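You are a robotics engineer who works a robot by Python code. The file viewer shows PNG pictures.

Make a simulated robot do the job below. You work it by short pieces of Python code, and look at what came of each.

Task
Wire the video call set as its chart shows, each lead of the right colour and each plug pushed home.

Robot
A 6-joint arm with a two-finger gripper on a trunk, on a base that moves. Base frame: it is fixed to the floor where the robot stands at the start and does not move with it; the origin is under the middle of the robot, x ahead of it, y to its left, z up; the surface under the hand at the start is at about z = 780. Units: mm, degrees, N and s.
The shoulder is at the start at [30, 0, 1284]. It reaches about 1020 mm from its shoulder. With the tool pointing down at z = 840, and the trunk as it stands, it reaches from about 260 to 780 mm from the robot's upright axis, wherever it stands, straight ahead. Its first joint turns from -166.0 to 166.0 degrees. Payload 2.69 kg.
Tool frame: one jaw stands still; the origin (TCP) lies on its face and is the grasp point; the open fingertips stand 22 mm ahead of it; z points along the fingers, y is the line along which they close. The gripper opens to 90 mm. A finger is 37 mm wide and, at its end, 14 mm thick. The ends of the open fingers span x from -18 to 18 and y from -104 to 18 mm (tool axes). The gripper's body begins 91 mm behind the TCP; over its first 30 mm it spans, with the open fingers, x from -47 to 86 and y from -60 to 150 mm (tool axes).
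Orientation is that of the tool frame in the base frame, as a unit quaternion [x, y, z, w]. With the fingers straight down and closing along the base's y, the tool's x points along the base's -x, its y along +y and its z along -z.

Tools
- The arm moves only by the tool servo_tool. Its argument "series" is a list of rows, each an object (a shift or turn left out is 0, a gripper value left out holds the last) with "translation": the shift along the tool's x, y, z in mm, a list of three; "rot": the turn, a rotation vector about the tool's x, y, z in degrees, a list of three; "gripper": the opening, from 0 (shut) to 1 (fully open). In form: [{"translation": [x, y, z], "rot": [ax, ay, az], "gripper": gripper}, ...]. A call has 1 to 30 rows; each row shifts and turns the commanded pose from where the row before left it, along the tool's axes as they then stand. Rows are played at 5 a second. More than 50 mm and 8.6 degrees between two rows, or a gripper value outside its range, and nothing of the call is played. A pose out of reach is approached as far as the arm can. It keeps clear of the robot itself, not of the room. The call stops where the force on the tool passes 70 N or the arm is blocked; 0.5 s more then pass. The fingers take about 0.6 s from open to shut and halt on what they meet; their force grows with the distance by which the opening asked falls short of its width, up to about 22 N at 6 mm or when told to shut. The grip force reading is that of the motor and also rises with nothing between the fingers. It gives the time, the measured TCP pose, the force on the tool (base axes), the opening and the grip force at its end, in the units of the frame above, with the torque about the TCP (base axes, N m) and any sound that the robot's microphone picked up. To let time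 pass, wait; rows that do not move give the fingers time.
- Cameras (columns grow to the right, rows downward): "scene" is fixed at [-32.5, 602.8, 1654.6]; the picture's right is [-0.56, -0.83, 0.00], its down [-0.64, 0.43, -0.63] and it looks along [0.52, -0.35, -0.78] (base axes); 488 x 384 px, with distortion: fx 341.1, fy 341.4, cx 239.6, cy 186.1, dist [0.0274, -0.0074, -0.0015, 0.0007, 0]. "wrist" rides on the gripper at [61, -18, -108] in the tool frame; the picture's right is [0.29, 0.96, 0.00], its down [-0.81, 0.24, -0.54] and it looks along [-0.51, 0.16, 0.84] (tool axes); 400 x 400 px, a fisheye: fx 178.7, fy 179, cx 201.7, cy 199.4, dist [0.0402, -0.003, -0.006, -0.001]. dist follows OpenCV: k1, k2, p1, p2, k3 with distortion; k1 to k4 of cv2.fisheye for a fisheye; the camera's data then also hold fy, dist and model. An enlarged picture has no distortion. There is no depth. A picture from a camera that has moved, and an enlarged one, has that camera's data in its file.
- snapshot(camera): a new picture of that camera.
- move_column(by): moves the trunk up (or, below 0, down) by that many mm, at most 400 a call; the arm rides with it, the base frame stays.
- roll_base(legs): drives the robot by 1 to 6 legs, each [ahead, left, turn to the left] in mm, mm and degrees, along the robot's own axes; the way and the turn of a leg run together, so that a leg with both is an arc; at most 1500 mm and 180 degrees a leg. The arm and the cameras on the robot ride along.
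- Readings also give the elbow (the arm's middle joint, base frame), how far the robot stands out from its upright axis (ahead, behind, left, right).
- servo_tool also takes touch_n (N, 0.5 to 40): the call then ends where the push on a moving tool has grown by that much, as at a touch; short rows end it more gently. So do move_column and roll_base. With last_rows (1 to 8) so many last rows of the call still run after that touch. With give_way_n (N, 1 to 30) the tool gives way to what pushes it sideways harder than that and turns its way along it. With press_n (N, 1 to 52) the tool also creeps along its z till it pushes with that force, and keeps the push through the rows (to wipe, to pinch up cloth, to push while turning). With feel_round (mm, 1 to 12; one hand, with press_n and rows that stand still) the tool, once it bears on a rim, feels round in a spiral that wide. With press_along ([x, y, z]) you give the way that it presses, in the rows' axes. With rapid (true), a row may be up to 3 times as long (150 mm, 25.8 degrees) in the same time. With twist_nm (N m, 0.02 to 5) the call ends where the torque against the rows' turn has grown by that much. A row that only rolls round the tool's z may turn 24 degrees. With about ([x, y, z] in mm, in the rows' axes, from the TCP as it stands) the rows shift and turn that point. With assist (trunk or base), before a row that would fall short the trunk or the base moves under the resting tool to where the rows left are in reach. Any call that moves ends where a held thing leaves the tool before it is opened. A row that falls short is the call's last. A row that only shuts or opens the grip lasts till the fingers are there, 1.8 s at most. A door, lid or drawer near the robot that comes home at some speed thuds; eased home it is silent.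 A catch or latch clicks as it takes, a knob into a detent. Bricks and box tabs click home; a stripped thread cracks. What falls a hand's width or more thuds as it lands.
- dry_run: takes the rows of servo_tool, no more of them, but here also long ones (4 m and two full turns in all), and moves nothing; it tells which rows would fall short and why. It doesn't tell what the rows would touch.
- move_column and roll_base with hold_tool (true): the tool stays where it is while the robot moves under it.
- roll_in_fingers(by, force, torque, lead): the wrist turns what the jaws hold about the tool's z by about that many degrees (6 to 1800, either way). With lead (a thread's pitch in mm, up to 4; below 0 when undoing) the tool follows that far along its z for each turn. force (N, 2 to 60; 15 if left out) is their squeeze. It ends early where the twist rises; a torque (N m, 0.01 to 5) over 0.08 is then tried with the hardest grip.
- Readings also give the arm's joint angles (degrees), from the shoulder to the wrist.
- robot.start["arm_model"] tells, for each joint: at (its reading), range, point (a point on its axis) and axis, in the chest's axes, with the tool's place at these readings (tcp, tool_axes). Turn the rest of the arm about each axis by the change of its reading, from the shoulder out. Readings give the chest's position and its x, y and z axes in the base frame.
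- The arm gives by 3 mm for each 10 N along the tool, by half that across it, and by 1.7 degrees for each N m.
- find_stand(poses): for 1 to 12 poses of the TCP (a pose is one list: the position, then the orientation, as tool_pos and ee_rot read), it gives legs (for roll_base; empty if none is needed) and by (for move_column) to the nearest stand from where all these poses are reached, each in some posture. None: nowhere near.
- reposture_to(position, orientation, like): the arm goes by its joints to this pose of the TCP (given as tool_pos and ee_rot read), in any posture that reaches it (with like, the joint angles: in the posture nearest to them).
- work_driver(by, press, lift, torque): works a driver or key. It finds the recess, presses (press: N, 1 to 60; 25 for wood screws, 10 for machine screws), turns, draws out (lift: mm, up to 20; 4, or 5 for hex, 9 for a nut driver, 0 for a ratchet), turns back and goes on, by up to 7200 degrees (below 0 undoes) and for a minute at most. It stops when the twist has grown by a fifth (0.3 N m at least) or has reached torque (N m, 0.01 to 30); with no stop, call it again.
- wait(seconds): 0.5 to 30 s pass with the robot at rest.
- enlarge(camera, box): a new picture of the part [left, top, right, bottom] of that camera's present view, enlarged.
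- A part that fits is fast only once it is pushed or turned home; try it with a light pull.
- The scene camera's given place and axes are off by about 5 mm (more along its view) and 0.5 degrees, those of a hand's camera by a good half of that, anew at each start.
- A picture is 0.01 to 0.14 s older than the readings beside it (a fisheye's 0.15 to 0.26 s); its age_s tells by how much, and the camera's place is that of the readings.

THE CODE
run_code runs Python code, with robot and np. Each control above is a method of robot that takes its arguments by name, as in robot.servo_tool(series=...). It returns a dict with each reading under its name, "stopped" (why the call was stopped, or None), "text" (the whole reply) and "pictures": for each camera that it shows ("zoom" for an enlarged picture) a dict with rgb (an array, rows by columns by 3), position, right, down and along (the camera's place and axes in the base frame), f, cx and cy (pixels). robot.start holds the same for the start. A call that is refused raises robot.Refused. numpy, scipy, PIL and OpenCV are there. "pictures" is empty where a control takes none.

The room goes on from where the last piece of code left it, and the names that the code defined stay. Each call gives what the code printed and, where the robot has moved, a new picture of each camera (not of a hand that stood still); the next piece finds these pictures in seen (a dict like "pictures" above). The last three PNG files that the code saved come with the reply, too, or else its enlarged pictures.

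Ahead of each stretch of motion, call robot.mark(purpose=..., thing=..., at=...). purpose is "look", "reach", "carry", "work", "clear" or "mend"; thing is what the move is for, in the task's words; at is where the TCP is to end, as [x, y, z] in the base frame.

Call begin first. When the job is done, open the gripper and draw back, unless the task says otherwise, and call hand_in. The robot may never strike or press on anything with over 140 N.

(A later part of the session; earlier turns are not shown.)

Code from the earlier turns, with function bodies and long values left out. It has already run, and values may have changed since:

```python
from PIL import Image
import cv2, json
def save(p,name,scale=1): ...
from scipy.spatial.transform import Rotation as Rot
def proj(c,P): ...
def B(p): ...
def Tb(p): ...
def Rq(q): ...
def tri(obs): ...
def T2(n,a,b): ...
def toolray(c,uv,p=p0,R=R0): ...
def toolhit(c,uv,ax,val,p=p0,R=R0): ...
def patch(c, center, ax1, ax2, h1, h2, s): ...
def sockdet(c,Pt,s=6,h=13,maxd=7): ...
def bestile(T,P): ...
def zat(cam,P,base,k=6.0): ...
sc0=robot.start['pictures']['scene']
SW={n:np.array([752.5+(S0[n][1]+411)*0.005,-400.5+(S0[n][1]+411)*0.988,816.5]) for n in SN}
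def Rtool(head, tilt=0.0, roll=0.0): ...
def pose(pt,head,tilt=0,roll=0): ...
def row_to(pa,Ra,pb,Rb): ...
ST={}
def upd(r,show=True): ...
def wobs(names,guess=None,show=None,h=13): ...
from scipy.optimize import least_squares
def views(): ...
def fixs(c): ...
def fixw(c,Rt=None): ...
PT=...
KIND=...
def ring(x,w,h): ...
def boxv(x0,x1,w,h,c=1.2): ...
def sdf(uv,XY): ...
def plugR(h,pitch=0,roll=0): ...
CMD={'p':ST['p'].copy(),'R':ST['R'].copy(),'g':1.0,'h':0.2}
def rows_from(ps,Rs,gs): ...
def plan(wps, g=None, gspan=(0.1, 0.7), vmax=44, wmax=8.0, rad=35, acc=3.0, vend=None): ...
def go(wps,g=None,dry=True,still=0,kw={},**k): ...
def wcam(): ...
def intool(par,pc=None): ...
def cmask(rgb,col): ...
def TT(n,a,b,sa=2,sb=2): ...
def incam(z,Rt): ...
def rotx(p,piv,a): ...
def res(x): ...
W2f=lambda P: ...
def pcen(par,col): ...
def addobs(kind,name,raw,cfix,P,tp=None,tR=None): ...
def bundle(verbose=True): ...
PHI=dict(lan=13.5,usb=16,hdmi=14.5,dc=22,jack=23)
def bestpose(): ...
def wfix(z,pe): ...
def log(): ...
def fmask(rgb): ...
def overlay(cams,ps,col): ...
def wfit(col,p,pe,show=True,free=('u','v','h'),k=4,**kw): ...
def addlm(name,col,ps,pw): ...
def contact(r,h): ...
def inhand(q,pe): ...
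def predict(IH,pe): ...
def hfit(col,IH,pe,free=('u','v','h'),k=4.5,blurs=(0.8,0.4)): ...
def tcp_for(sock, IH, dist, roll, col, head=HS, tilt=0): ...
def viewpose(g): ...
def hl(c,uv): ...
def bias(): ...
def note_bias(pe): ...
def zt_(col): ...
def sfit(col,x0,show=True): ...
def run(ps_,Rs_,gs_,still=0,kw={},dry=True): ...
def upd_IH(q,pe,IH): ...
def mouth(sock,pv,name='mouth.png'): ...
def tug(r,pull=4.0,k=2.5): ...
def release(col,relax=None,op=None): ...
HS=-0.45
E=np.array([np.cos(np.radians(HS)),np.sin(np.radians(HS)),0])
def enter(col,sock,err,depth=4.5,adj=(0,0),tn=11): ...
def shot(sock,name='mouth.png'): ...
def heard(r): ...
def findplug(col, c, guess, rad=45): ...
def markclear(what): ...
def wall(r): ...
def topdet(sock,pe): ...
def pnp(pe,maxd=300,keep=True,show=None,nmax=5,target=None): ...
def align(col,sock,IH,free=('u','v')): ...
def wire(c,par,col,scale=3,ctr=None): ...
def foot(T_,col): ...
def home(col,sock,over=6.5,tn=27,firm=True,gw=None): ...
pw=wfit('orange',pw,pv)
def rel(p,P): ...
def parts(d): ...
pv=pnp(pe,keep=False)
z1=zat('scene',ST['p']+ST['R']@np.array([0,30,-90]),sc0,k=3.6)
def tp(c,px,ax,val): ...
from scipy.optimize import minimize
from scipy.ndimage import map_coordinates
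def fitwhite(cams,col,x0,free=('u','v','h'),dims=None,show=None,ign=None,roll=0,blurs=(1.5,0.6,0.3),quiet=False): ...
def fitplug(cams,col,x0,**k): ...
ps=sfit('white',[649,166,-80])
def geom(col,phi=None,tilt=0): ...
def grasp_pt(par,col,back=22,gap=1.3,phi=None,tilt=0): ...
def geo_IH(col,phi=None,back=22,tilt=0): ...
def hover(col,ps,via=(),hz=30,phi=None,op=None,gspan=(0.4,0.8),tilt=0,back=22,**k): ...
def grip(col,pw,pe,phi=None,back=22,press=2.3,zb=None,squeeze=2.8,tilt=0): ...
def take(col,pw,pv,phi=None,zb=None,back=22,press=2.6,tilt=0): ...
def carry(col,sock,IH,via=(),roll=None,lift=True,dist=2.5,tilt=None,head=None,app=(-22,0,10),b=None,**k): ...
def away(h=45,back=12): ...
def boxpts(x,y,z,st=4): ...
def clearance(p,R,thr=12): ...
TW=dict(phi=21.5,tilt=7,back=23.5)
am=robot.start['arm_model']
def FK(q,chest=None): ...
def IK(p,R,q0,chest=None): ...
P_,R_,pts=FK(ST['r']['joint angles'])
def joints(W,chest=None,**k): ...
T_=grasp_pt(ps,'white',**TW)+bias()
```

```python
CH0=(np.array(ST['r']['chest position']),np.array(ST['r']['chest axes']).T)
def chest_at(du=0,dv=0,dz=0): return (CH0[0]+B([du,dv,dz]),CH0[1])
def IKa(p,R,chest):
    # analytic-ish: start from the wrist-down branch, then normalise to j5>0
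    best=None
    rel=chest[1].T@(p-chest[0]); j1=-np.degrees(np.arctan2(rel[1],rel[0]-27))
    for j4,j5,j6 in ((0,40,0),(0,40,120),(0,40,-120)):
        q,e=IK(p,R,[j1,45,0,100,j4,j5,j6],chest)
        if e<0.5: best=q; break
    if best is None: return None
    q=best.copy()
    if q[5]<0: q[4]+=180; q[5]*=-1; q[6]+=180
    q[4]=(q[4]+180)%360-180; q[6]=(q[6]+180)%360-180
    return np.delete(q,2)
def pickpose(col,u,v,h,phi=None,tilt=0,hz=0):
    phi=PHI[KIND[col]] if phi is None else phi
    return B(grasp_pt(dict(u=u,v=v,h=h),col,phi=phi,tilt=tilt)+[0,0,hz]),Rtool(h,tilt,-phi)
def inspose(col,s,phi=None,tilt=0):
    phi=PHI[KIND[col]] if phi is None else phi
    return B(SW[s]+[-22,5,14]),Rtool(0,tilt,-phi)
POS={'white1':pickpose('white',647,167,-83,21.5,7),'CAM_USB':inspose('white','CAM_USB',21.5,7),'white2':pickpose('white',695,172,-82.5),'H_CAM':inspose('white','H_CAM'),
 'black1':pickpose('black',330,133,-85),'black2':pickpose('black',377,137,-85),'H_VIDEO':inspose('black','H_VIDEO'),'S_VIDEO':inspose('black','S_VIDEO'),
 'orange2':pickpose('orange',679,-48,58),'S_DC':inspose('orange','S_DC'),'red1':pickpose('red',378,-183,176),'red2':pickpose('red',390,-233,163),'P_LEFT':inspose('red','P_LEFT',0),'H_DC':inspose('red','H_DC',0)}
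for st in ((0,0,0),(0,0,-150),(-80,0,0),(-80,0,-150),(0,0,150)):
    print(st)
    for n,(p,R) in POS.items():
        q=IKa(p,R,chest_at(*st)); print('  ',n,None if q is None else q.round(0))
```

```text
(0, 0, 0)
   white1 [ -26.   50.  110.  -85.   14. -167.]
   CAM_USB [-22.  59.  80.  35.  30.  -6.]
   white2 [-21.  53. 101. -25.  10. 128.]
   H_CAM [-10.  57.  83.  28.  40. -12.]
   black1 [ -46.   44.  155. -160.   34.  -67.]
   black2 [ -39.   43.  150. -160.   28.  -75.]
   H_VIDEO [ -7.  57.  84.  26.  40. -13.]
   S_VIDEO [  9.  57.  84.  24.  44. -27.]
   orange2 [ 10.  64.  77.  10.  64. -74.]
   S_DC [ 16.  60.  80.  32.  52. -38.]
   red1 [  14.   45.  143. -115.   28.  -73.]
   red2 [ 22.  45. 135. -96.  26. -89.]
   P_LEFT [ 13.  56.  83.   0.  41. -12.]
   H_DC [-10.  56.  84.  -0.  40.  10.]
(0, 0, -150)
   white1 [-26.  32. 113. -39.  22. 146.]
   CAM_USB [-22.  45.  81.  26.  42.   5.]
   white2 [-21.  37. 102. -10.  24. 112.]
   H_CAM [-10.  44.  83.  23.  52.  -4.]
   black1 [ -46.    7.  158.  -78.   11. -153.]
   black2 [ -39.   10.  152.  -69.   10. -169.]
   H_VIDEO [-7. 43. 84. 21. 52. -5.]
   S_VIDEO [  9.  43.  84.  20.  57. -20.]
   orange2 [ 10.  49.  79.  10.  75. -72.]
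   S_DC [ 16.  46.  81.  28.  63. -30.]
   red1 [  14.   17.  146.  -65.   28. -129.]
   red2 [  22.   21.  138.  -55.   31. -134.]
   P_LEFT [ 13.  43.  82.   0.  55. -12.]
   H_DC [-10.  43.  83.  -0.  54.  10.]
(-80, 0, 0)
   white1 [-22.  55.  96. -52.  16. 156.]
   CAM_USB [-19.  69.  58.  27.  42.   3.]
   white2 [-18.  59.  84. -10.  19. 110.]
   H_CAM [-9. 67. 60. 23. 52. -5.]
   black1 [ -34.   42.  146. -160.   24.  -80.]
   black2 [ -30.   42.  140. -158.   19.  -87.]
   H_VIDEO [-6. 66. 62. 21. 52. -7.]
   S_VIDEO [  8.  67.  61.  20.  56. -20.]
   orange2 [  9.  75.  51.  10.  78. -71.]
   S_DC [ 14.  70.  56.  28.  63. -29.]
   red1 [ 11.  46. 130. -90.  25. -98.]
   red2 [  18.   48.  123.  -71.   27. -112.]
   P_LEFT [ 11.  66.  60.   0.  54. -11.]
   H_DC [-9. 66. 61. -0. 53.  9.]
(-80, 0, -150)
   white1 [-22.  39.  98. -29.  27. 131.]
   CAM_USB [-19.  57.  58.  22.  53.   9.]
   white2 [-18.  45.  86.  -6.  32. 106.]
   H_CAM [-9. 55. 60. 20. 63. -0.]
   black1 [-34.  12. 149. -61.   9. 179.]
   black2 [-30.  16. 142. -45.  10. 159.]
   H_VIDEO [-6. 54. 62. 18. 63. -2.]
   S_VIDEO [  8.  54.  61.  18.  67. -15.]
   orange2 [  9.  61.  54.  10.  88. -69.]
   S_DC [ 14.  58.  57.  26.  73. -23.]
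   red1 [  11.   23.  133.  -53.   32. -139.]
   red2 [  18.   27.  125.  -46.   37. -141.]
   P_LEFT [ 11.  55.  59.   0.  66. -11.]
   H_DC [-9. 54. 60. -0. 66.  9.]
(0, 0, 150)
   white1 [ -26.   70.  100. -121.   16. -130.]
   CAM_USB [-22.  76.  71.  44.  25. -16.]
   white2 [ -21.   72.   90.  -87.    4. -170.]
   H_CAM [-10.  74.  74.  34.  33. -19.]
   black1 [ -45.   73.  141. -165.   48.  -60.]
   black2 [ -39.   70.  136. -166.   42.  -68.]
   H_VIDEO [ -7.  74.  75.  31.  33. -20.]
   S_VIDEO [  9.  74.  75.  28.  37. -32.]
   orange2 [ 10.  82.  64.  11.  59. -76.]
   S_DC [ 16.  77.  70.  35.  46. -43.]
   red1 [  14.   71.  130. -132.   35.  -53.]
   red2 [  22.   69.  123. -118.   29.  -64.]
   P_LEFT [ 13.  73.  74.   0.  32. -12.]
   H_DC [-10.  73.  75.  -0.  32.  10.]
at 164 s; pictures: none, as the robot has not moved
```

```python
A_=[np.array(a,float) for a in am['axis']]; Pn=[np.array(p,float) for p in am['point']]; at=np.array(am['at'])
rad0=np.array([np.cos(np.radians(-at[0])),np.sin(np.radians(-at[0])),0])
pl=lambda p: np.array([np.dot(p-Pn[1],rad0),p[2]-Pn[1][2]])
e0,w0_=pl(Pn[3]),pl(Pn[5]); L1_=np.linalg.norm(e0); L2_=np.linalg.norm(w0_-e0)
a1=np.degrees(np.arctan2(e0[0],e0[1])); a2=np.degrees(np.arctan2(*(w0_-e0))); af=np.degrees(np.arctan2(np.dot(A_[4],rad0),A_[4][2]))
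def IKq(p,R,chest):
    cp,ca=chest; Rl=ca.T@R; w=ca.T@(p-cp)-238*Rl[:,2]-Pn[1]
    az=np.arctan2(w[1],w[0]); r_=np.hypot(w[0],w[1]); D=np.hypot(r_,w[2])
    cb=(D*D-L1_**2-L2_**2)/(2*L1_*L2_)
    if abs(cb)>1: return None
    b=np.arccos(cb); s1=np.degrees(np.arctan2(r_,w[2])-np.arctan2(L2_*np.sin(b),L1_+L2_*np.cos(b))); b=np.degrees(b)
    j2=at[1]+s1-a1; j3=at[3]+b-(a2-a1); f=np.radians(af+(j2-at[1])+(j3-at[3]))
    rd=np.array([np.cos(az),np.sin(az),0]); y=np.array([-np.sin(az),np.cos(az),0]); zf=np.sin(f)*rd+np.cos(f)*np.array([0,0,1.]); F=np.stack([np.cross(y,zf),y,zf],1)
    e=Rot.from_matrix(F.T@Rl).as_euler('ZYZ',degrees=True)
    return np.array([-np.degrees(az),j2,j3,e[0],e[1],e[2]])
for n in ('white1','CAM_USB','orange2','red1'): print(n,IKq(*POS[n],CH0).round(0))
POS.update({'green1':pickpose('green',562,285,60,30,9),'green2':pickpose('green',549,277,45),'H_SOUND':inspose('green','H_SOUND',10),'SPK_IN':inspose('green','SPK_IN',33,9),
 'pink1':pickpose('pink',403,63,-90),'pink2':pickpose('pink',452,50,-97),'H_MIC':inspose('pink','H_MIC',5),'MICA_IN':inspose('pink','MICA_IN',5,7),
 'purple1':pickpose('purple',397,433,117),'purple2':pickpose('purple',355,413,113),'MICA_LINK':inspose('purple','MICA_LINK',0),'MICB_IN':inspose('purple','MICB_IN',10)})
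def margin(q):
    if q is None: return -99
    return min(144-q[2],q[2]-30,q[4]-12,112-q[4],(150-abs(q[3]))/3,(168-abs(q[5]))/2,112-q[1],q[1]+20)
grid=[(du,dv,dz) for du in (0,-40,-80,-120) for dv in range(-160,560,40) for dz in (-195,-150,-100,-50,0,75,150)]
MG={n:np.array([margin(IKq(p,R,chest_at(*g))) for g in grid]) for n,(p,R) in POS.items()}
GR=dict(white=['white1','white2','CAM_USB','H_CAM'],black=['black1','black2','H_VIDEO','S_VIDEO'],orange=['orange2','S_DC'],red=['red1','red2','P_LEFT','H_DC'],
 green=['green1','green2','H_SOUND','SPK_IN'],pink=['pink1','pink2','H_MIC','MICA_IN'],purple=['purple1','purple2','MICA_LINK','MICB_IN'])
def bestst(names,n=6):
    m=np.min([MG[k] for g in names for k in GR[g]],0); i=np.argsort(-m)[:n]; print(names,[(grid[j],round(m[j],1)) for j in i])
for g in GR: bestst([g])
for gg in (['white','black'],['white','black','orange'],['white','black','orange','red'],['orange','red'],['green','pink','purple'],['white','black','pink'],['white','black','pink','green'],['green','purple'],['green','pink']): bestst(gg)
```

```text
white1 [ -26.   50.  111.  -86.   14. -166.]
CAM_USB [-22.  59.  80.  35.  30.  -6.]
orange2 [ 10.  64.  77.  10.  64. -74.]
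red1 [  14.   45.  143. -115.   28.  -73.]
['white'] [((-80, -40, -195), np.float64(19.2)), ((-80, 0, -195), np.float64(19.0)), ((-80, -40, -150), np.float64(17.1)), ((-80, 40, -195), np.float64(16.6)), ((-40, -40, -195), np.float64(16.6)), ((-40, 0, -195), np.float64(16.4))]
['black'] [((-120, -40, -195), np.float64(5.8)), ((0, -160, 75), np.float64(5.0)), ((-120, -80, -195), np.float64(4.6)), ((-80, -80, -195), np.float64(4.5)), ((-40, -160, 75), np.float64(3.9)), ((0, -160, -100), np.float64(3.6))]
['orange'] [((0, 80, -50), np.float64(40.9)), ((0, 80, 0), np.float64(40.6)), ((0, 40, -50), np.float64(40.4)), ((0, 0, -100), np.float64(40.4)), ((0, 40, 0), np.float64(40.0)), ((0, -40, -100), np.float64(39.9))]
['red'] [((-120, 0, -50), np.float64(14.6)), ((-120, 0, -100), np.float64(14.3)), ((-80, -40, 75), np.float64(13.7)), ((-80, 0, 75), np.float64(13.7)), ((-80, -80, 75), np.float64(13.5)), ((-80, 40, 75), np.float64(13.5))]
['green'] [((0, 480, -150), np.float64(36.2)), ((-40, 320, -195), np.float64(35.9)), ((0, 400, -195), np.float64(35.9)), ((-40, 280, -195), np.float64(35.7)), ((-40, 200, -195), np.float64(35.7)), ((-40, 360, -195), np.float64(35.7))]
['pink'] [((0, 520, -195), np.float64(18.5)), ((-40, 520, -195), np.float64(18.1)), ((0, 480, -195), np.float64(15.5)), ((-40, 480, -195), np.float64(14.9)), ((0, 520, -150), np.float64(14.7)), ((-40, 520, -150), np.float64(14.2))]
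['purple'] [((-80, 520, 0), np.float64(22.2)), ((-80, 360, 0), np.float64(21.5)), ((-80, 400, 0), np.float64(21.4)), ((-80, 480, 0), np.float64(21.3)), ((-80, 440, 0), np.float64(21.0)), ((-40, 240, -50), np.float64(20.7))]
['white', 'black'] [((-80, -80, -195), np.float64(4.5)), ((0, -160, -100), np.float64(3.6)), ((-120, 0, -195), np.float64(2.3)), ((-40, -120, 0), np.float64(2.0)), ((-80, -80, 0), np.float64(1.5)), ((-40, -80, 0), np.float64(1.5))]
['white', 'black', 'orange'] [((-80, -80, -195), np.float64(4.5)), ((0, -160, -100), np.float64(3.6)), ((-40, -120, 0), np.float64(2.0)), ((-80, -80, 0), np.float64(1.5)), ((-40, -80, 0), np.float64(1.5)), ((0, -160, -50), np.float64(1.4))]
['white', 'black', 'orange', 'red'] [((-80, -80, -195), np.float64(4.5)), ((-40, -120, 0), np.float64(2.0)), ((-80, -80, 0), np.float64(1.5)), ((-40, -80, 0), np.float64(1.5)), ((-120, 0, -195), np.float64(1.1)), ((-40, -160, 75), np.float64(1.0))]
['orange', 'red'] [((-80, -40, 75), np.float64(13.7)), ((-80, -80, 75), np.float64(13.5)), ((-80, 0, 0), np.float64(13.3)), ((-80, 80, -100), np.float64(13.3)), ((-80, -160, 0), np.float64(13.2)), ((-80, 0, 75), np.float64(13.1))]
['green', 'pink', 'purple'] [((-40, 480, -195), np.float64(12.8)), ((-40, 520, -150), np.float64(12.8)), ((-40, 520, -195), np.float64(12.4)), ((-40, 440, -195), np.float64(11.8)), ((-40, 480, -150), np.float64(11.1)), ((-40, 520, -100), np.float64(10.9))]
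['white', 'black', 'pink'] [((0, 0, 75), np.float64(-6.5)), ((-40, 240, 75), np.float64(-6.7)), ((-40, 280, 75), np.float64(-6.7)), ((0, 360, 0), np.float64(-7.0)), ((0, 240, 150), np.float64(-7.0)), ((0, 360, -195), np.float64(-7.6))]
['white', 'black', 'pink', 'green'] [((0, 0, 75), np.float64(-6.5)), ((-40, 240, 75), np.float64(-6.7)), ((-40, 280, 75), np.float64(-6.7)), ((0, 360, 0), np.float64(-7.0)), ((0, 240, 150), np.float64(-7.0)), ((0, 360, -195), np.float64(-7.6))]
['green', 'purple'] [((-80, 360, 0), np.float64(21.5)), ((-40, 240, -50), np.float64(20.7)), ((-80, 360, -50), np.float64(20.6)), ((0, 200, 0), np.float64(20.5)), ((-80, 400, 0), np.float64(20.2)), ((-40, 240, -100), np.float64(20.1))]
['green', 'pink'] [((0, 520, -195), np.float64(18.5)), ((0, 480, -195), np.float64(15.5)), ((-40, 480, -195), np.float64(14.9)), ((0, 520, -150), np.float64(14.7)), ((-40, 520, -150), np.float64(14.2)), ((0, 440, -195), np.float64(12.6))]
at 164 s; pictures: none, as the robot has not moved
```

```python
names=GR['white']+GR['black']+GR['orange']+GR['red']
for n in ('black1','black2','red1','red2'):
    pass
POS['black1h']=pickpose('black',330,133,-85,hz=50); POS['white1h']=pickpose('white',647,167,-83,21.5,7,hz=50); names+=['black1h','white1h']
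res_=[]
for du in range(-140,-39,10):
    for dv in range(-160,41,20):
        for dz in (-195,-180,-160,-140):
            res_.append((min(margin(IKq(*POS[n],chest_at(du,dv,dz))) for n in names),du,dv,dz))
res_.sort(reverse=True); print(np.round(res_[:8],1))
for st in (res_[0][1:],(-100,-60,-190)):
    print(st)
    for n in names: print('  ',n,IKq(*POS[n],chest_at(*st)).round(0))
```

```text
[[   5.5  -90.   -80.  -195. ]
 [   5.2 -100.   -60.  -195. ]
 [   4.6 -100.   -60.  -180. ]
 [   4.5  -80.   -80.  -195. ]
 [   4.5 -110.   -40.  -195. ]
 [   4.   -90.   -60.  -195. ]
 [   3.9 -110.   -40.  -180. ]
 [   3.7  -80.  -100.  -195. ]]
(-90, -80, -195)
   white1 [-29.  41.  87. -25.  37. 131.]
   white2 [-24.  47.  74.  -8.  42. 112.]
   CAM_USB [-25.  64.  37.  18.  64.  21.]
   H_CAM [-15.  58.  47.  18.  71.   9.]
   black1 [-44.  11. 138. -31.  21. 157.]
   black2 [-40.  15. 132. -26.  22. 148.]
   H_VIDEO [-12.  56.  50.  17.  70.   7.]
   S_VIDEO [ 2. 53. 58. 17. 71. -7.]
   orange2 [  3.  59.  52.  12.  91. -62.]
   S_DC [  7.  54.  57.  26.  74. -16.]
   red1 [  -1.   17.  132.  -41.   41. -142.]
   red2 [   7.   21.  126.  -37.   45. -141.]
   P_LEFT [ 5. 52. 57. -0. 71. -4.]
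   H_DC [-15.  58.  47.  -0.  76.  15.]
   black1h [-44.   5. 135. -22.  29. 148.]
   white1h [-29.  37.  85. -22.  43. 128.]
(-100, -60, -190)
   white1 [-27.  41.  87. -24.  36. 129.]
   white2 [-22.  47.  74.  -7.  41. 110.]
   CAM_USB [-23.  64.  37.  18.  64.  19.]
   H_CAM [-13.  60.  45.  18.  72.   8.]
   black1 [-41.  11. 139. -31.  19. 154.]
   black2 [-36.  15. 133. -26.  20. 145.]
   H_VIDEO [-11.  58.  48.  17.  71.   6.]
   S_VIDEO [ 3. 55. 54. 17. 72. -8.]
   orange2 [  4.  62.  47.  12.  94. -63.]
   S_DC [  9.  57.  52.  26.  76. -16.]
   red1 [   2.   19.  130.  -42.   40. -143.]
   red2 [  10.   22.  123.  -38.   44. -143.]
   P_LEFT [ 6. 55. 53. -0. 72. -6.]
   H_DC [-13.  59.  45.  -0.  76.  13.]
   black1h [-41.   4. 136. -22.  27. 144.]
   white1h [-27.  37.  85. -21.  41. 125.]
at 164 s; pictures: none, as the robot has not moved
```

```python
markclear('orange plug')
r=go(away(45,22)); p_hold=ST['p'].copy(); R_hold=ST['R'].copy()
robot.mark(purpose='reach',thing='white plug',at=[float(x) for x in B(grasp_pt(ps,'white',**TW))])
r=upd(robot.move_column(by=-195,hold_tool=True)); print(r['chest position'],r['joint angles'])
if not r['stopped']:
    r=upd(robot.roll_base(legs=[[-90,-65,0]],hold_tool=True)); print(r['text'])
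    wall(r); print(Tb(ST['p']-p_hold),Rot.from_matrix(ST['R']@R_hold.T).as_rotvec(degrees=True))
```

```text
t=165.1 tcp(T) [ 710.6 -208.3  867.4] yaw/pitch/roll [-0.32 -0.15 25.58] F(T) [ 0.7 -0.3 -0.4] M [-0.02 -0.01  0.04] w 13.8 gf 0.1 stop None
t=168.5 tcp(T) [ 710.3 -207.8  867.1] yaw/pitch/roll [-0.29 -0.03 25.48] F(T) [-0.5  0.3 -0.6] M [0.   0.02 0.  ] w 13.8 gf 0.0 stop None
[86.2, 1.1, 939.6] [26.9, 43.4, 0.0, 71.4, 23.3, 77.8, -33.9]
t=171.5 tcp(T) [ 710.2 -207.4  866.9] yaw/pitch/roll [-0.29 -0.03 25.48] F(T) [ 0.9 -0.8  0.6] M [0.03 0.02 0.02] w 13.8 gf 0.2 stop None
clock: 171.5
tool_pos: [733.5, -96.9, 866.9]
ee_rot: [-0.072, 0.973, 0.22, -0.016]
wrist_force: [1.0, -0.7, 0.6]
wrist_torque: [0.03, 0.02, 0.02]
width: 13.8
finger_force: 0.2
joint angles: [19.0, 53.7, 0.0, 51.9, 24.3, 83.4, -23.3]
elbow: [378.9, -130.8, 1148.8]
trunk travel left (down, up): [-8.0, 532.0]
robot x, y, heading: [5.1, -72.7, 9.0]
stands out: [779.0, 270.0, 270.0, 300.0]
chest position: [7.1, -76.3, 939.1]
chest axes: [[0.9877, 0.1564, -0.0039], [-0.1564, 0.9877, 0.0012], [0.0041, -0.0006, 1.0]]
  rightmost v -373, room to wall 84
[-0.35726971  0.96558705 -0.5       ] [-0.11965561  0.10316718  0.0270227 ]
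at 171 s; pictures: scene, wrist
```

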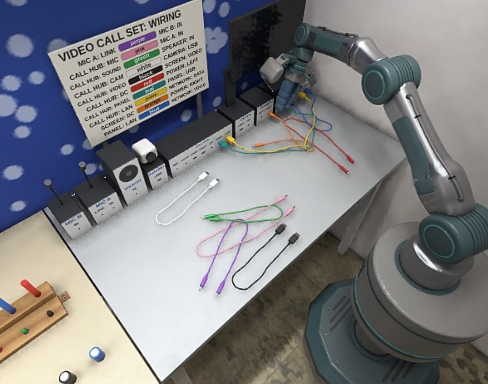

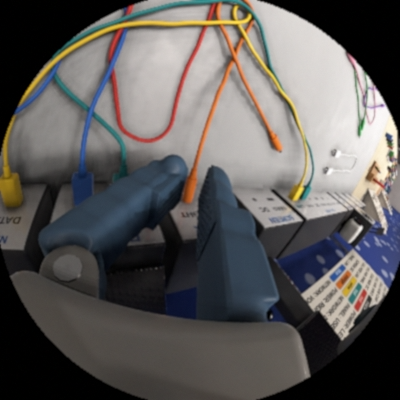

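```python
pe=bestpose(); pv=pnp(pe,keep=False); print('cmd',Tb(CMD['p']).round(1),'pe',Tb(pe).round(1),'pv',Tb(pv).round(1))
CH0=(np.array(ST['r']['chest position']),np.array(ST['r']['chest axes']).T)
def jchk(W,**k):
    ps_,Rs_,gs_,Q=plan(W,**k); J=np.array([IKq(p,R,CH0) for p,R in zip(ps_,Rs_)]); print('rows',len(J),'min',J.min(0).round(0),'max',J.max(0).round(0),'step',np.abs(np.diff(J,axis=0)).max(0).round(0))
    for i in range(len(J)):
        cl=clearance(Q[i][:3]-bias(),Rs_[i],6)
        if cl: print('  ',i+1,Q[i].round(0),cl)
via=[(np.array([665,-40,885]),-25,3,-23)]
T_=grasp_pt(ps,'white',**TW)+bias(); jchk(via+[(T_+[0,0,52],ps['h'],7,-21.5),(T_+[0,0,30],ps['h'],7,-21.5)])
if np.linalg.norm(pv-pe)<5:
    pw=hover('white',ps,via=via,**TW)
    pv=pnp(ST['pe'],nmax=3,keep=False); pw=wfit('white',pw,pv); save({'rgb':pw['im']},'fit.png',1.5)
    z1=zat('scene',B(SW['P_RIGHT']+[-15,0,0]),sc0,k=8); save(z1,'a.png',1.5)
```

```text
pnp ['S_DC', 'S_VIDEO'] shift [-0.43  0.36  0.17] rot [0.02 0.01 0.03] cost 0.5
cmd [ 713.  -204.6  867.8] pe [ 710.2 -207.5  866.1] pv [ 709.8 -207.1  866.3]
rows 14 min [-28.  29.  54. -23.  32. -21.] max [ 18.  53.  95.  27.  81. 127.] step [ 5.  6. 10. 10.  8. 20.]
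t=175.5 tcp(T) [647.8 190.3 831.5] yaw/pitch/roll [-85.37  -6.73  21.75] F(T) [ 0.1  0.6 -0.5] M [-0.03 -0.02  0.02] w 22.2 gf 0.1 stop None
  bias [4.9 1.2 1.4] mean [4.1 1.  0.4]
white {'u': 646.76, 'v': 163.12, 'h': -82.2, 'rms': 0.36}
  pnp ['H_MIC', 'H_SOUND', 'CAM_USB'] shift [ 1.33  2.01 -1.12] rot [0.07 0.01 0.08] cost 9.4
white {'u': 647.28, 'v': 166.22, 'h': -82.98, 'rms': 0.35}
at 175 s; pictures: scene, wrist, fit.png, a.png
```

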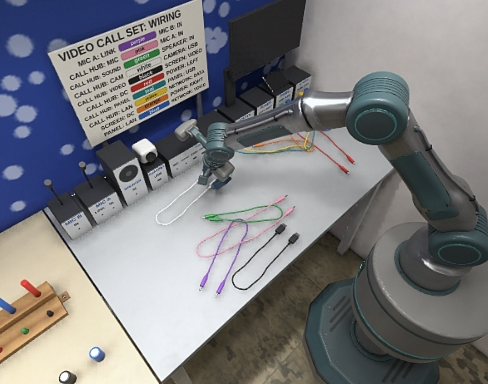

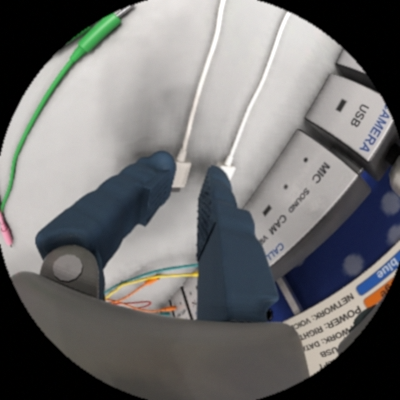

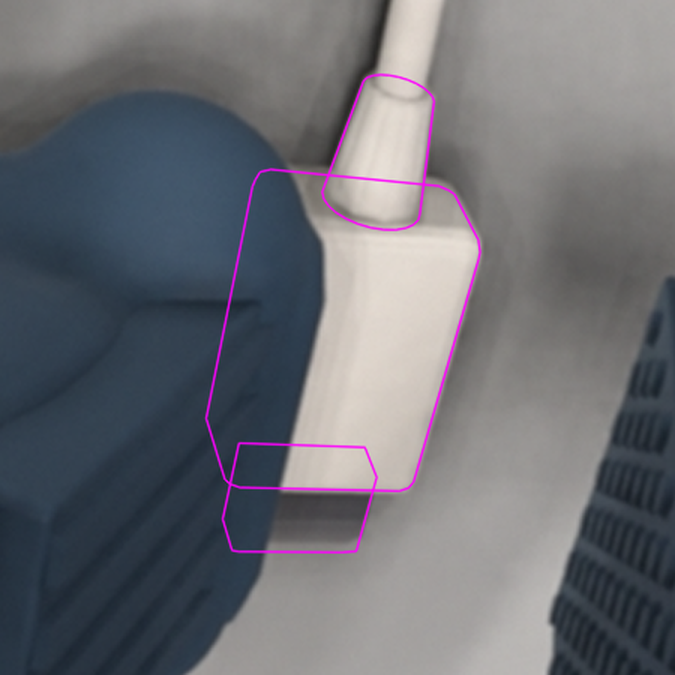

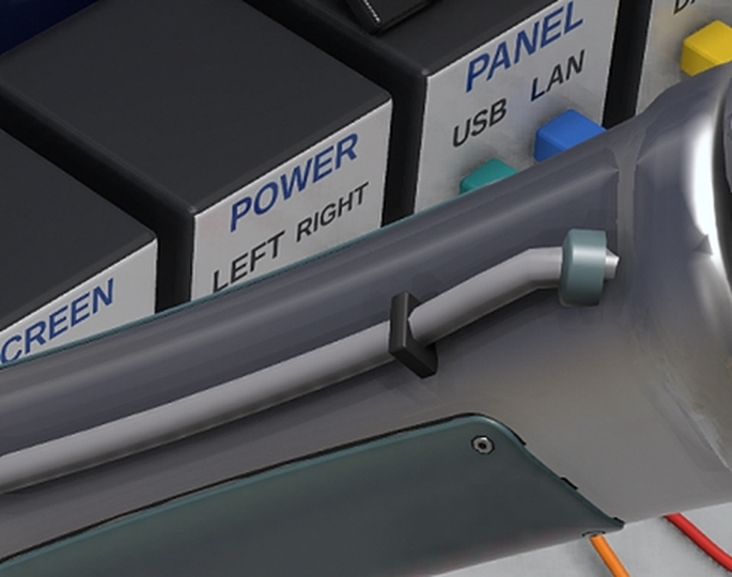

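```python
zb=Tb(CMD['p'])[2]-Tb(pv)[2]; print(zb,(Tb(CMD['p'])-Tb(pv)).round(1))
IH=take('white',pw,pv,zb=min(zb,1.2),**TW)
```

```text
2.1839043720339077 [ 3.1 -1.1  2.2]
t=177.1 tcp(T) [647.1 186.9 805.2] yaw/pitch/roll [-84.97  -6.47  21.  ] F(T) [-5.7 -1.1 12.3] M [0.06 0.49 0.1 ] w 18.9 gf 0.1 stop None
  F fwd/left/up [ 1.1 -5.8 11.9] contact fwd -12.3 left -29.6
  contact at cmd z 805.1, zb 2.2
t=178.0 tcp(T) [648.3 186.6 805.7] yaw/pitch/roll [-85.4   -6.45  21.53] F(T) [-4.8 -1.9  9.3] M [0.02 0.26 0.05] w 16.4 gf 7.5 stop None
  geometric [-21.65  -9.42  16.53]
white {'u': 647.26, 'v': 166.12, 'rms': 0.23}
  predicted {'u': 647.57, 'v': 163.77, 'z': 788.46, 'h': -82.84, 'pitch': 0.06, 'roll': 0.18}
  in hand [-19.3   -9.44  16.24]
at 178 s; pictures: scene, wrist, fit.png
```

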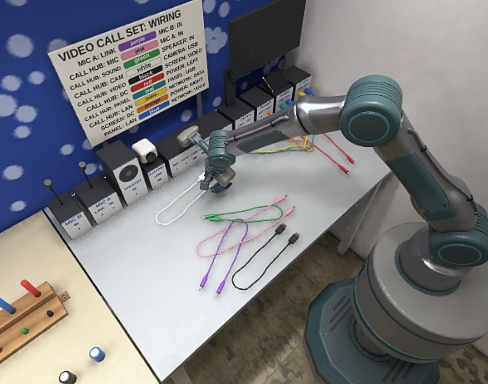

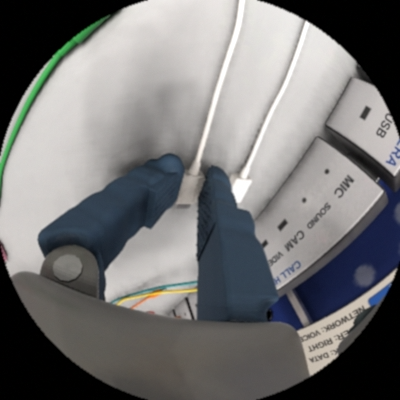

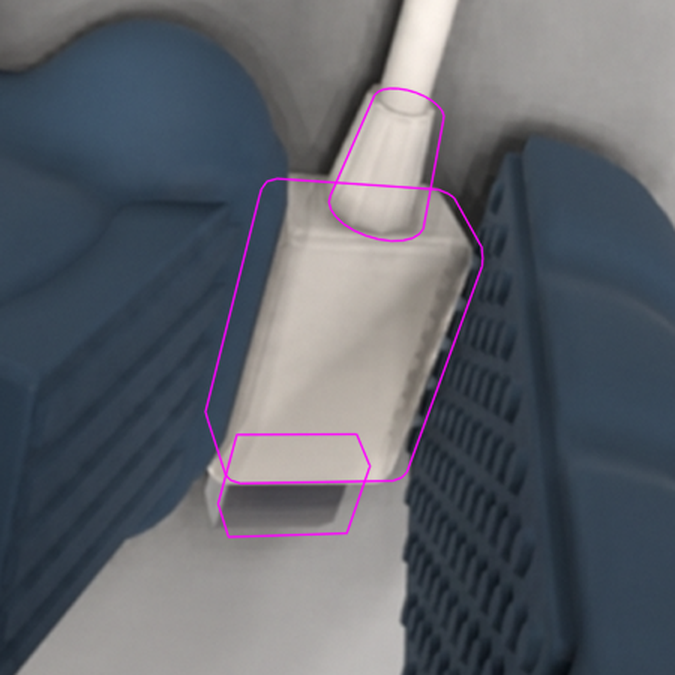

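```python
pe=bestpose(); pv=pnp(pe,nmax=4,keep=False); print(Tb(pe).round(1),Tb(pv).round(1),Tb(CMD['p']).round(1))
raw=zat('wrist',pcen(pw,'white'),ST['w'],k=4.5); c=wfix(raw,pv)
ims=[]
for dz in (0,):
    q=fitwhite([c],'white',[646.3,166.5,zt_('white')+dz,-83],free=('u','v','h'),ign=[fmask(c['rgb'])],show=True)
    print(upd_IH(q,pv,IH)[0].round(2)); ims.append(wire(c,q,'white'))
q2=dict(q); q2['u']-=1.0; ims.append(wire(c,q2,'white')); print(upd_IH(q2,pv,IH)[0].round(2))
Image.fromarray(np.hstack([np.clip(i/1.5*1.1,0,255).astype(np.uint8) for i in ims])).save('a.png')
z1=zat('scene',pcen(pw,'white'),sc0,k=8); save(z1,'b.png',1.6)
```

```text
pnp ['H_MIC', 'H_SOUND', 'CAM_USB', 'H_CAM'] shift [ 2.06  1.01 -0.46] rot [ 0.1  -0.02  0.03] cost 7.7
[648.4 187.5 804.7] [650.5 188.7 804.1] [652.7 189.1 801.5]
white {'u': 646.65, 'v': 166.28, 'h': -82.89, 'rms': 0.29}
[-20.04 -12.36  15.93]
[-19.96 -13.28  15.56]
at 178 s; pictures: a.png, b.png
```

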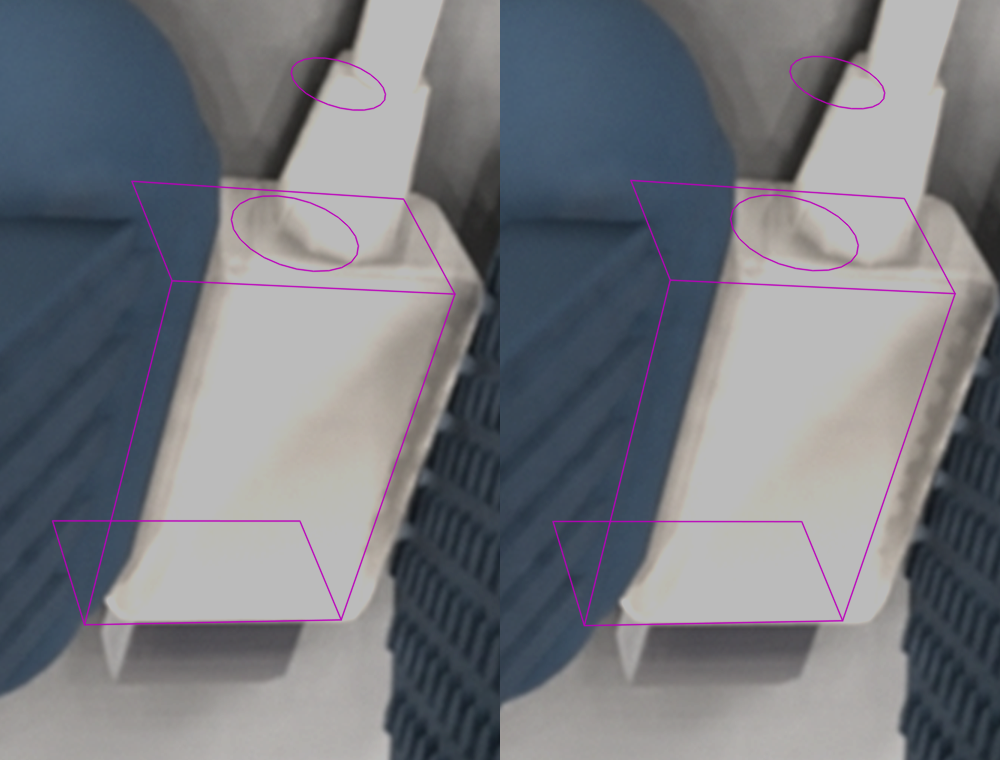

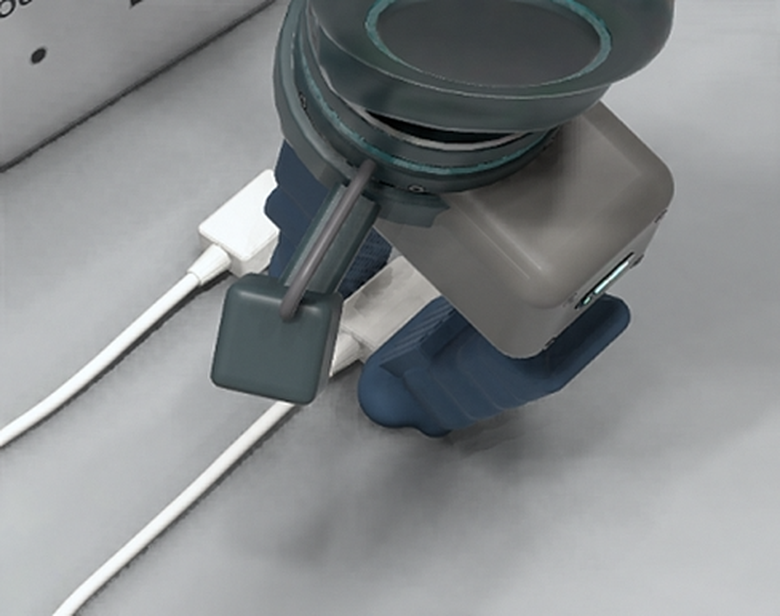

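```python
def fitwhite(cams,col,x0,free=('u','v','h'),dims=None,show=None,ign=None,roll=0,blurs=(1.5,0.6,0.3),quiet=False):
    d=PT['usb']; c=cams[0]; par=dict(u=x0[0],v=x0[1],z=x0[2],h=x0[3],pitch=x0[4] if len(x0)>4 else 0,roll=roll,L=d['L'],W=d['W'],H=d['H'])
    L=d['L']; w=d['W']/2-0.4; hh=d['H']/2-0.4; P=[];N=[];S=[]
    held=ST['r']['finger_force']>3 and np.linalg.norm(B(x0[:3])-ST['p'])<45
    for x in np.linspace(-L+2,-2,24):
        if not held:
            for sg in(-1,1): P.append((x,sg*w,hh)); N.append((0,sg,0)); S.append(1)
    for y in np.linspace(-w+1.5,w-1.5,16):
        P.append((-0.4,y,hh)); N.append((1,0,0)); S.append(1)
        if abs(y)>4.5 and not held: P.append((-L+0.4,y,hh)); N.append((-1,0,0)); S.append(1)
    if not held:
        for y in np.linspace(-3.5,3.5,8): P.append((9.6,y,1.6)); N.append((1,0,0)); S.append(-1)
    vw=plugR(par['h'],par['pitch'],par['roll']).T@(c['position']-B(x0[:3])); sd=np.cross([1,0,0],vw); sd/=np.linalg.norm(sd)
    for x in np.linspace(4.5,9.5,10):
        for sg in(-1,1): P.append(np.array([-L-x,0,0])+sg*sd*(4.0-0.125*x)); N.append(sg*sd); S.append(1)
    P,N,S=np.array(P,float),np.array(N,float),np.array(S,float)
    g0=np.log(c['rgb'].astype(np.float32).mean(2)+20); ok=np.ones(g0.shape,np.float32) if ign is None or ign[0] is None else (~ign[0]).astype(np.float32)
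    def W_(p,Q): return Q@plugR(p['h'],p['pitch'],p['roll']).T+B([p['u'],p['v'],p['z']])
    sc_=c['f']/np.linalg.norm(W_(par,P).mean(0)-c['position'])
    for blur in (1.2,0.6,0.3):
        g=cv2.GaussianBlur(g0*ok,(0,0),blur*sc_)/(cv2.GaussianBlur(ok,(0,0),blur*sc_)+1e-3)
        def cost(x):
            p=dict(par); p.update(zip(free,x)); a=proj(c,W_(p,P-N*blur)); b=proj(c,W_(p,P+N*blur)); sm=lambda im,uv: map_coordinates(im,[uv[:,1],uv[:,0]],order=1,mode='nearest')
            return -np.sum(np.tanh(S*(sm(g,a)-sm(g,b))/0.35)*sm(ok,a)*sm(ok,b))
        x=np.array([par[k] for k in free]); s=minimize(cost,x,method='Nelder-Mead',options=dict(initial_simplex=np.vstack([x,x+np.eye(len(x))*blur*1.2]),xatol=0.02,fatol=0.01))
        par.update(zip(free,s.x))
    par['rms']=float(-s.fun/len(P))
    if show: par['im']=overlay(cams,[W_(par,q) for q in parts(d)],col)
    if not quiet: print(col,{k:round(float(v),2) for k,v in par.items() if k in free or k=='rms'})
    return par
q=fitwhite([c],'white',[648.3,166.5,zt_('white'),-83],free=('u','v'),ign=[fmask(c['rgb'])],show=True); save({'rgb':q['im']},'fit.png',1.5)
IH=upd_IH(q,pv,IH); print(IH[0].round(2))
pre=tcp_for('CAM_USB',IH,3,-21.5,'white',tilt=7); print(pre)
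robot.mark(purpose='carry',thing='white plug to CAMERA USB',at=[float(x) for x in B(pre)])
via=[(np.array([655,250,850]),-45,7,-21.5)]
jchk([(Tb(CMD['p'])+[0,0,22],CMD['h'],7,-21.5)]+via+[(pre+[-18,0,10],HS,7,-21.5),(pre+[3,0,1],HS,7,-21.5)],rad=45)
r=carry('white','CAM_USB',IH,via=via,b=(3.2,0.3,1.5),dist=3,app=(-18,0,10))
err,q=align('white','CAM_USB',IH)
```

```text
white {'u': 648.95, 'v': 166.49, 'rms': 0.81}
[-20.02 -10.21  16.78]
[723.49276123 315.6410355  832.96218545]
rows 14 min [-27.  38.  46. -24.  35.  19.] max [-24.  59.  88.  19.  60. 129.] step [ 1.  4.  7.  5.  5. 12.]
t=181.6 tcp(T) [722.1 314.  832.5] yaw/pitch/roll [-2.76 -6.63 21.51] F(T) [0.4 0.3 0.3] M [-0.01  0.01 -0.01] w 16.4 gf 7.7 stop None
  bias [4.4 2.2 2.5] mean [4.2 1.1 0.7]
  pnp ['H_CAM', 'SPK_IN', 'MICA_IN', 'MICA_LINK', 'CAM_USB'] shift [0.27 0.33 0.16] rot [-0.04 -0.01  0.08] cost 1.5
white {'u': 744.38, 'v': 310.47, 'rms': 0.48}
  predicted {'u': 744.47, 'v': 309.83, 'z': 815.24, 'h': -0.2, 'pitch': -0.11, 'roll': 0.16}
  socket - nose [3.99 0.7  0.74]
at 182 s; pictures: scene, wrist, fit.png, align.png
```

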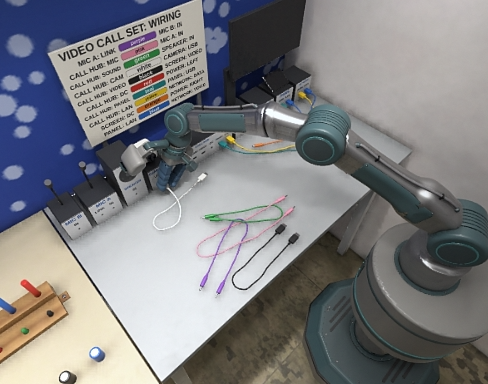

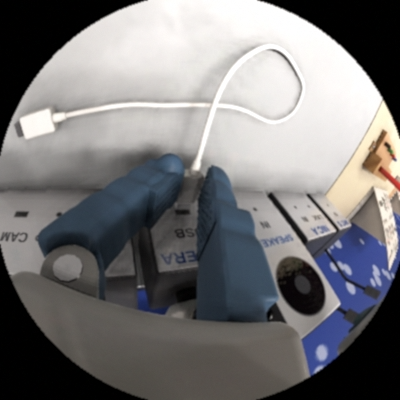

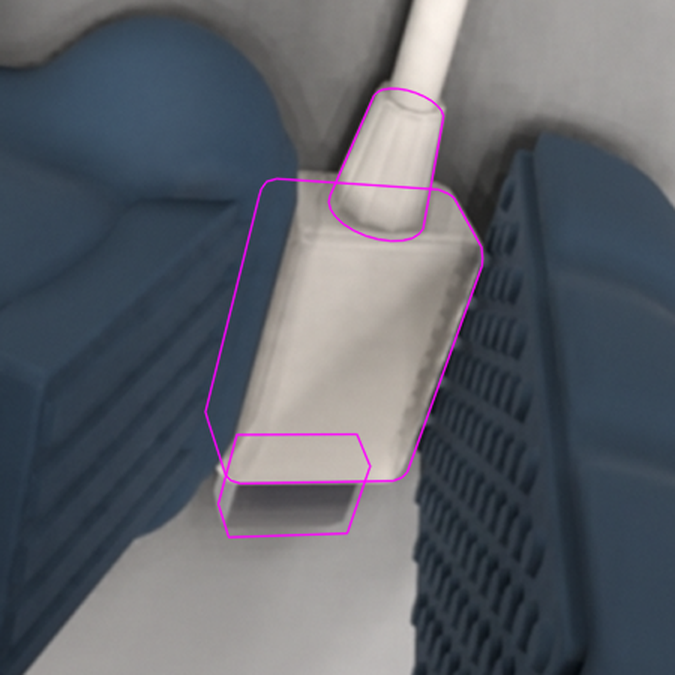

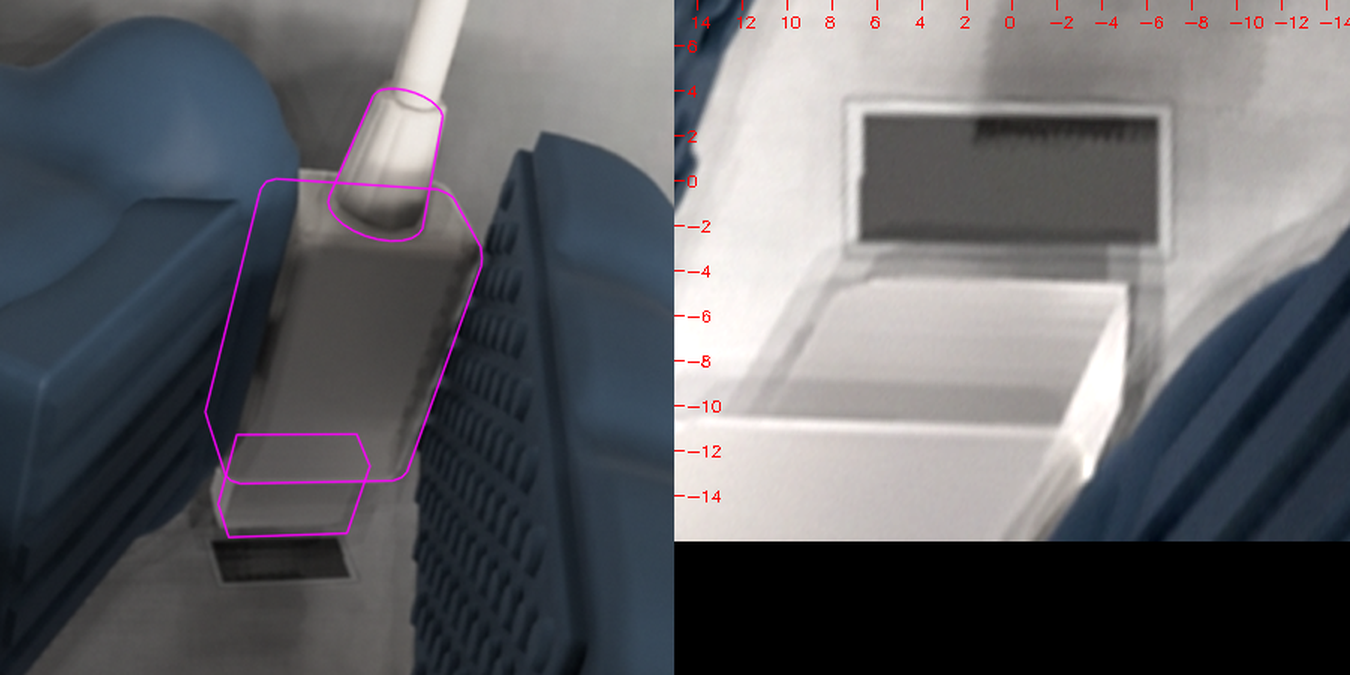

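```python
robot.mark(purpose='work',thing='white plug into CAMERA USB',at=[float(x) for x in B(Tb(CMD['p'])+E*(err[0]+10))])
r=enter('white','CAM_USB',err,depth=5.5,adj=(0.6,0.5))
shot('CAM_USB')
z1=zat('scene',B([760,320,890]),sc0,k=5); save(z1,'a.png',2)
```

```text
t=183.1 tcp(T) [730.6 315.5 833.8] yaw/pitch/roll [-2.72 -6.4  21.52] F(T) [-7.8 -0.5 -0.1] M [-0.02  0.14 -0.1 ] w 16.4 gf 7.6 stop None
  F [-7.2 -0.7  0.3]
  cmd [736.2 317.2 835.7] read [730.6 315.5 833.8] cam [731.8 315.1 833.2]
at 183 s; pictures: scene, wrist, mouth.png, a.png
```

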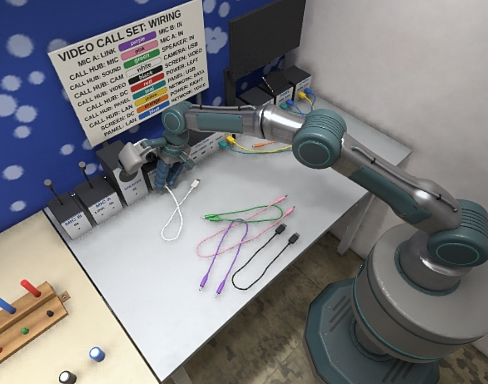

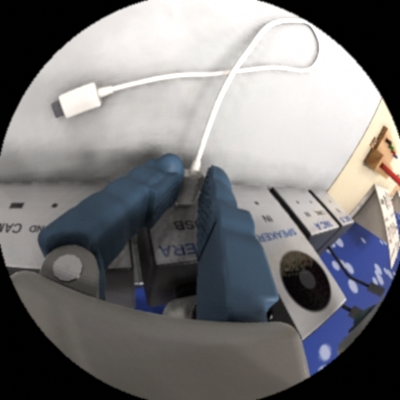

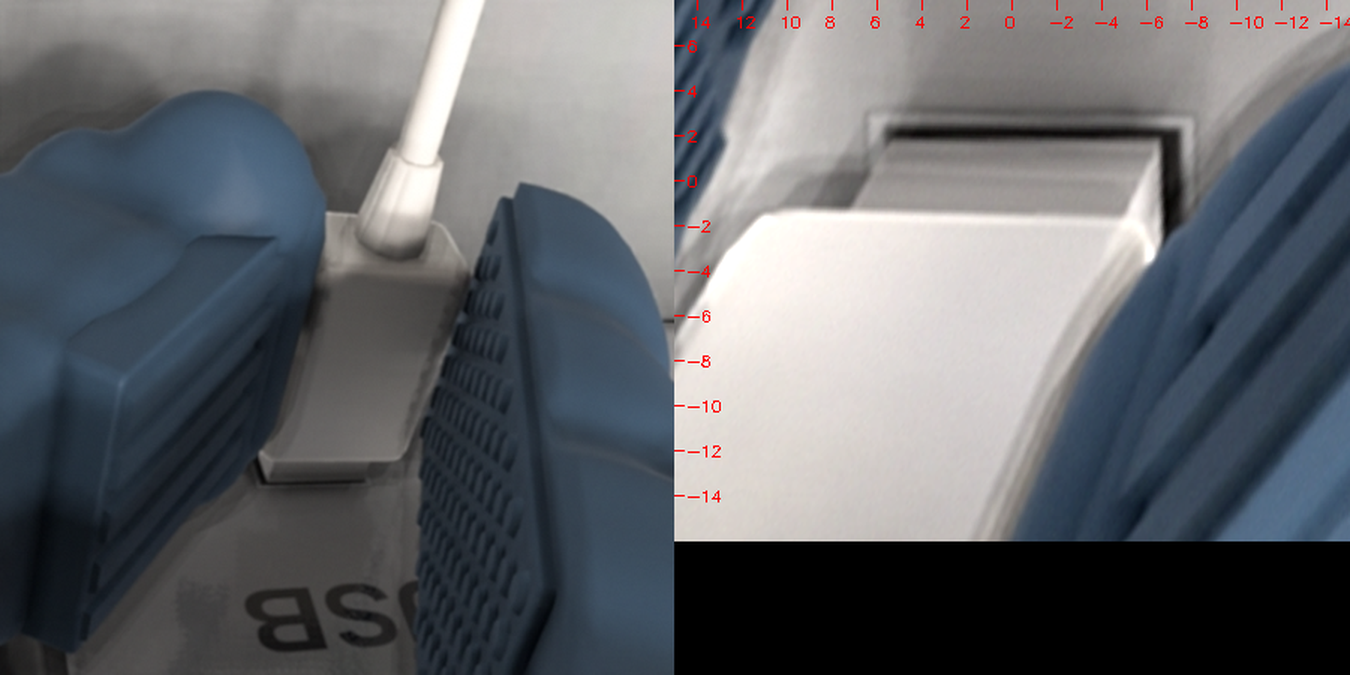

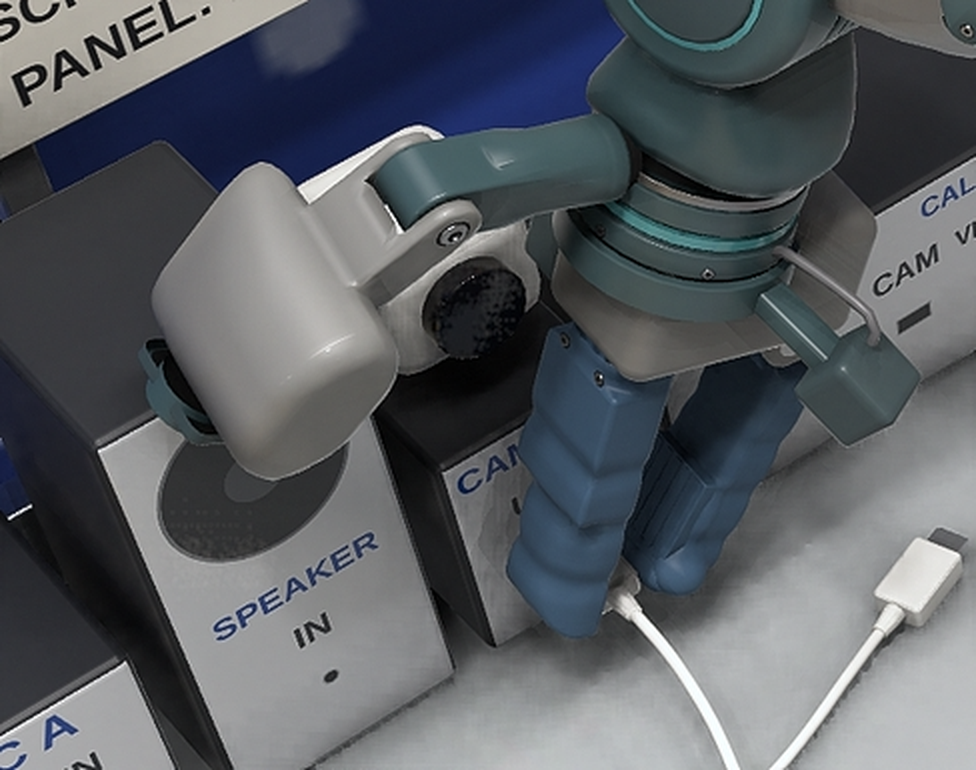

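```python
r=home('white','CAM_USB',over=6.0,tn=22); print(heard(r))
shot('CAM_USB')
```

```text
t=184.9 tcp(T) [736.6 314.9 833.8] yaw/pitch/roll [-2.54 -5.49 21.31] F(T) [-25.2  -5.6   1. ] M [-0.05  0.34 -0.07] w 15.6 gf 21.3 stop None heard: snap
  F [-24.9  -4.5   1.2]
['heard: snap']
  cmd [746.7 317.1 835.7] read [736.6 314.9 833.8] cam [735.9 315.3 833.4]
at 185 s; pictures: scene, wrist, mouth.png
```

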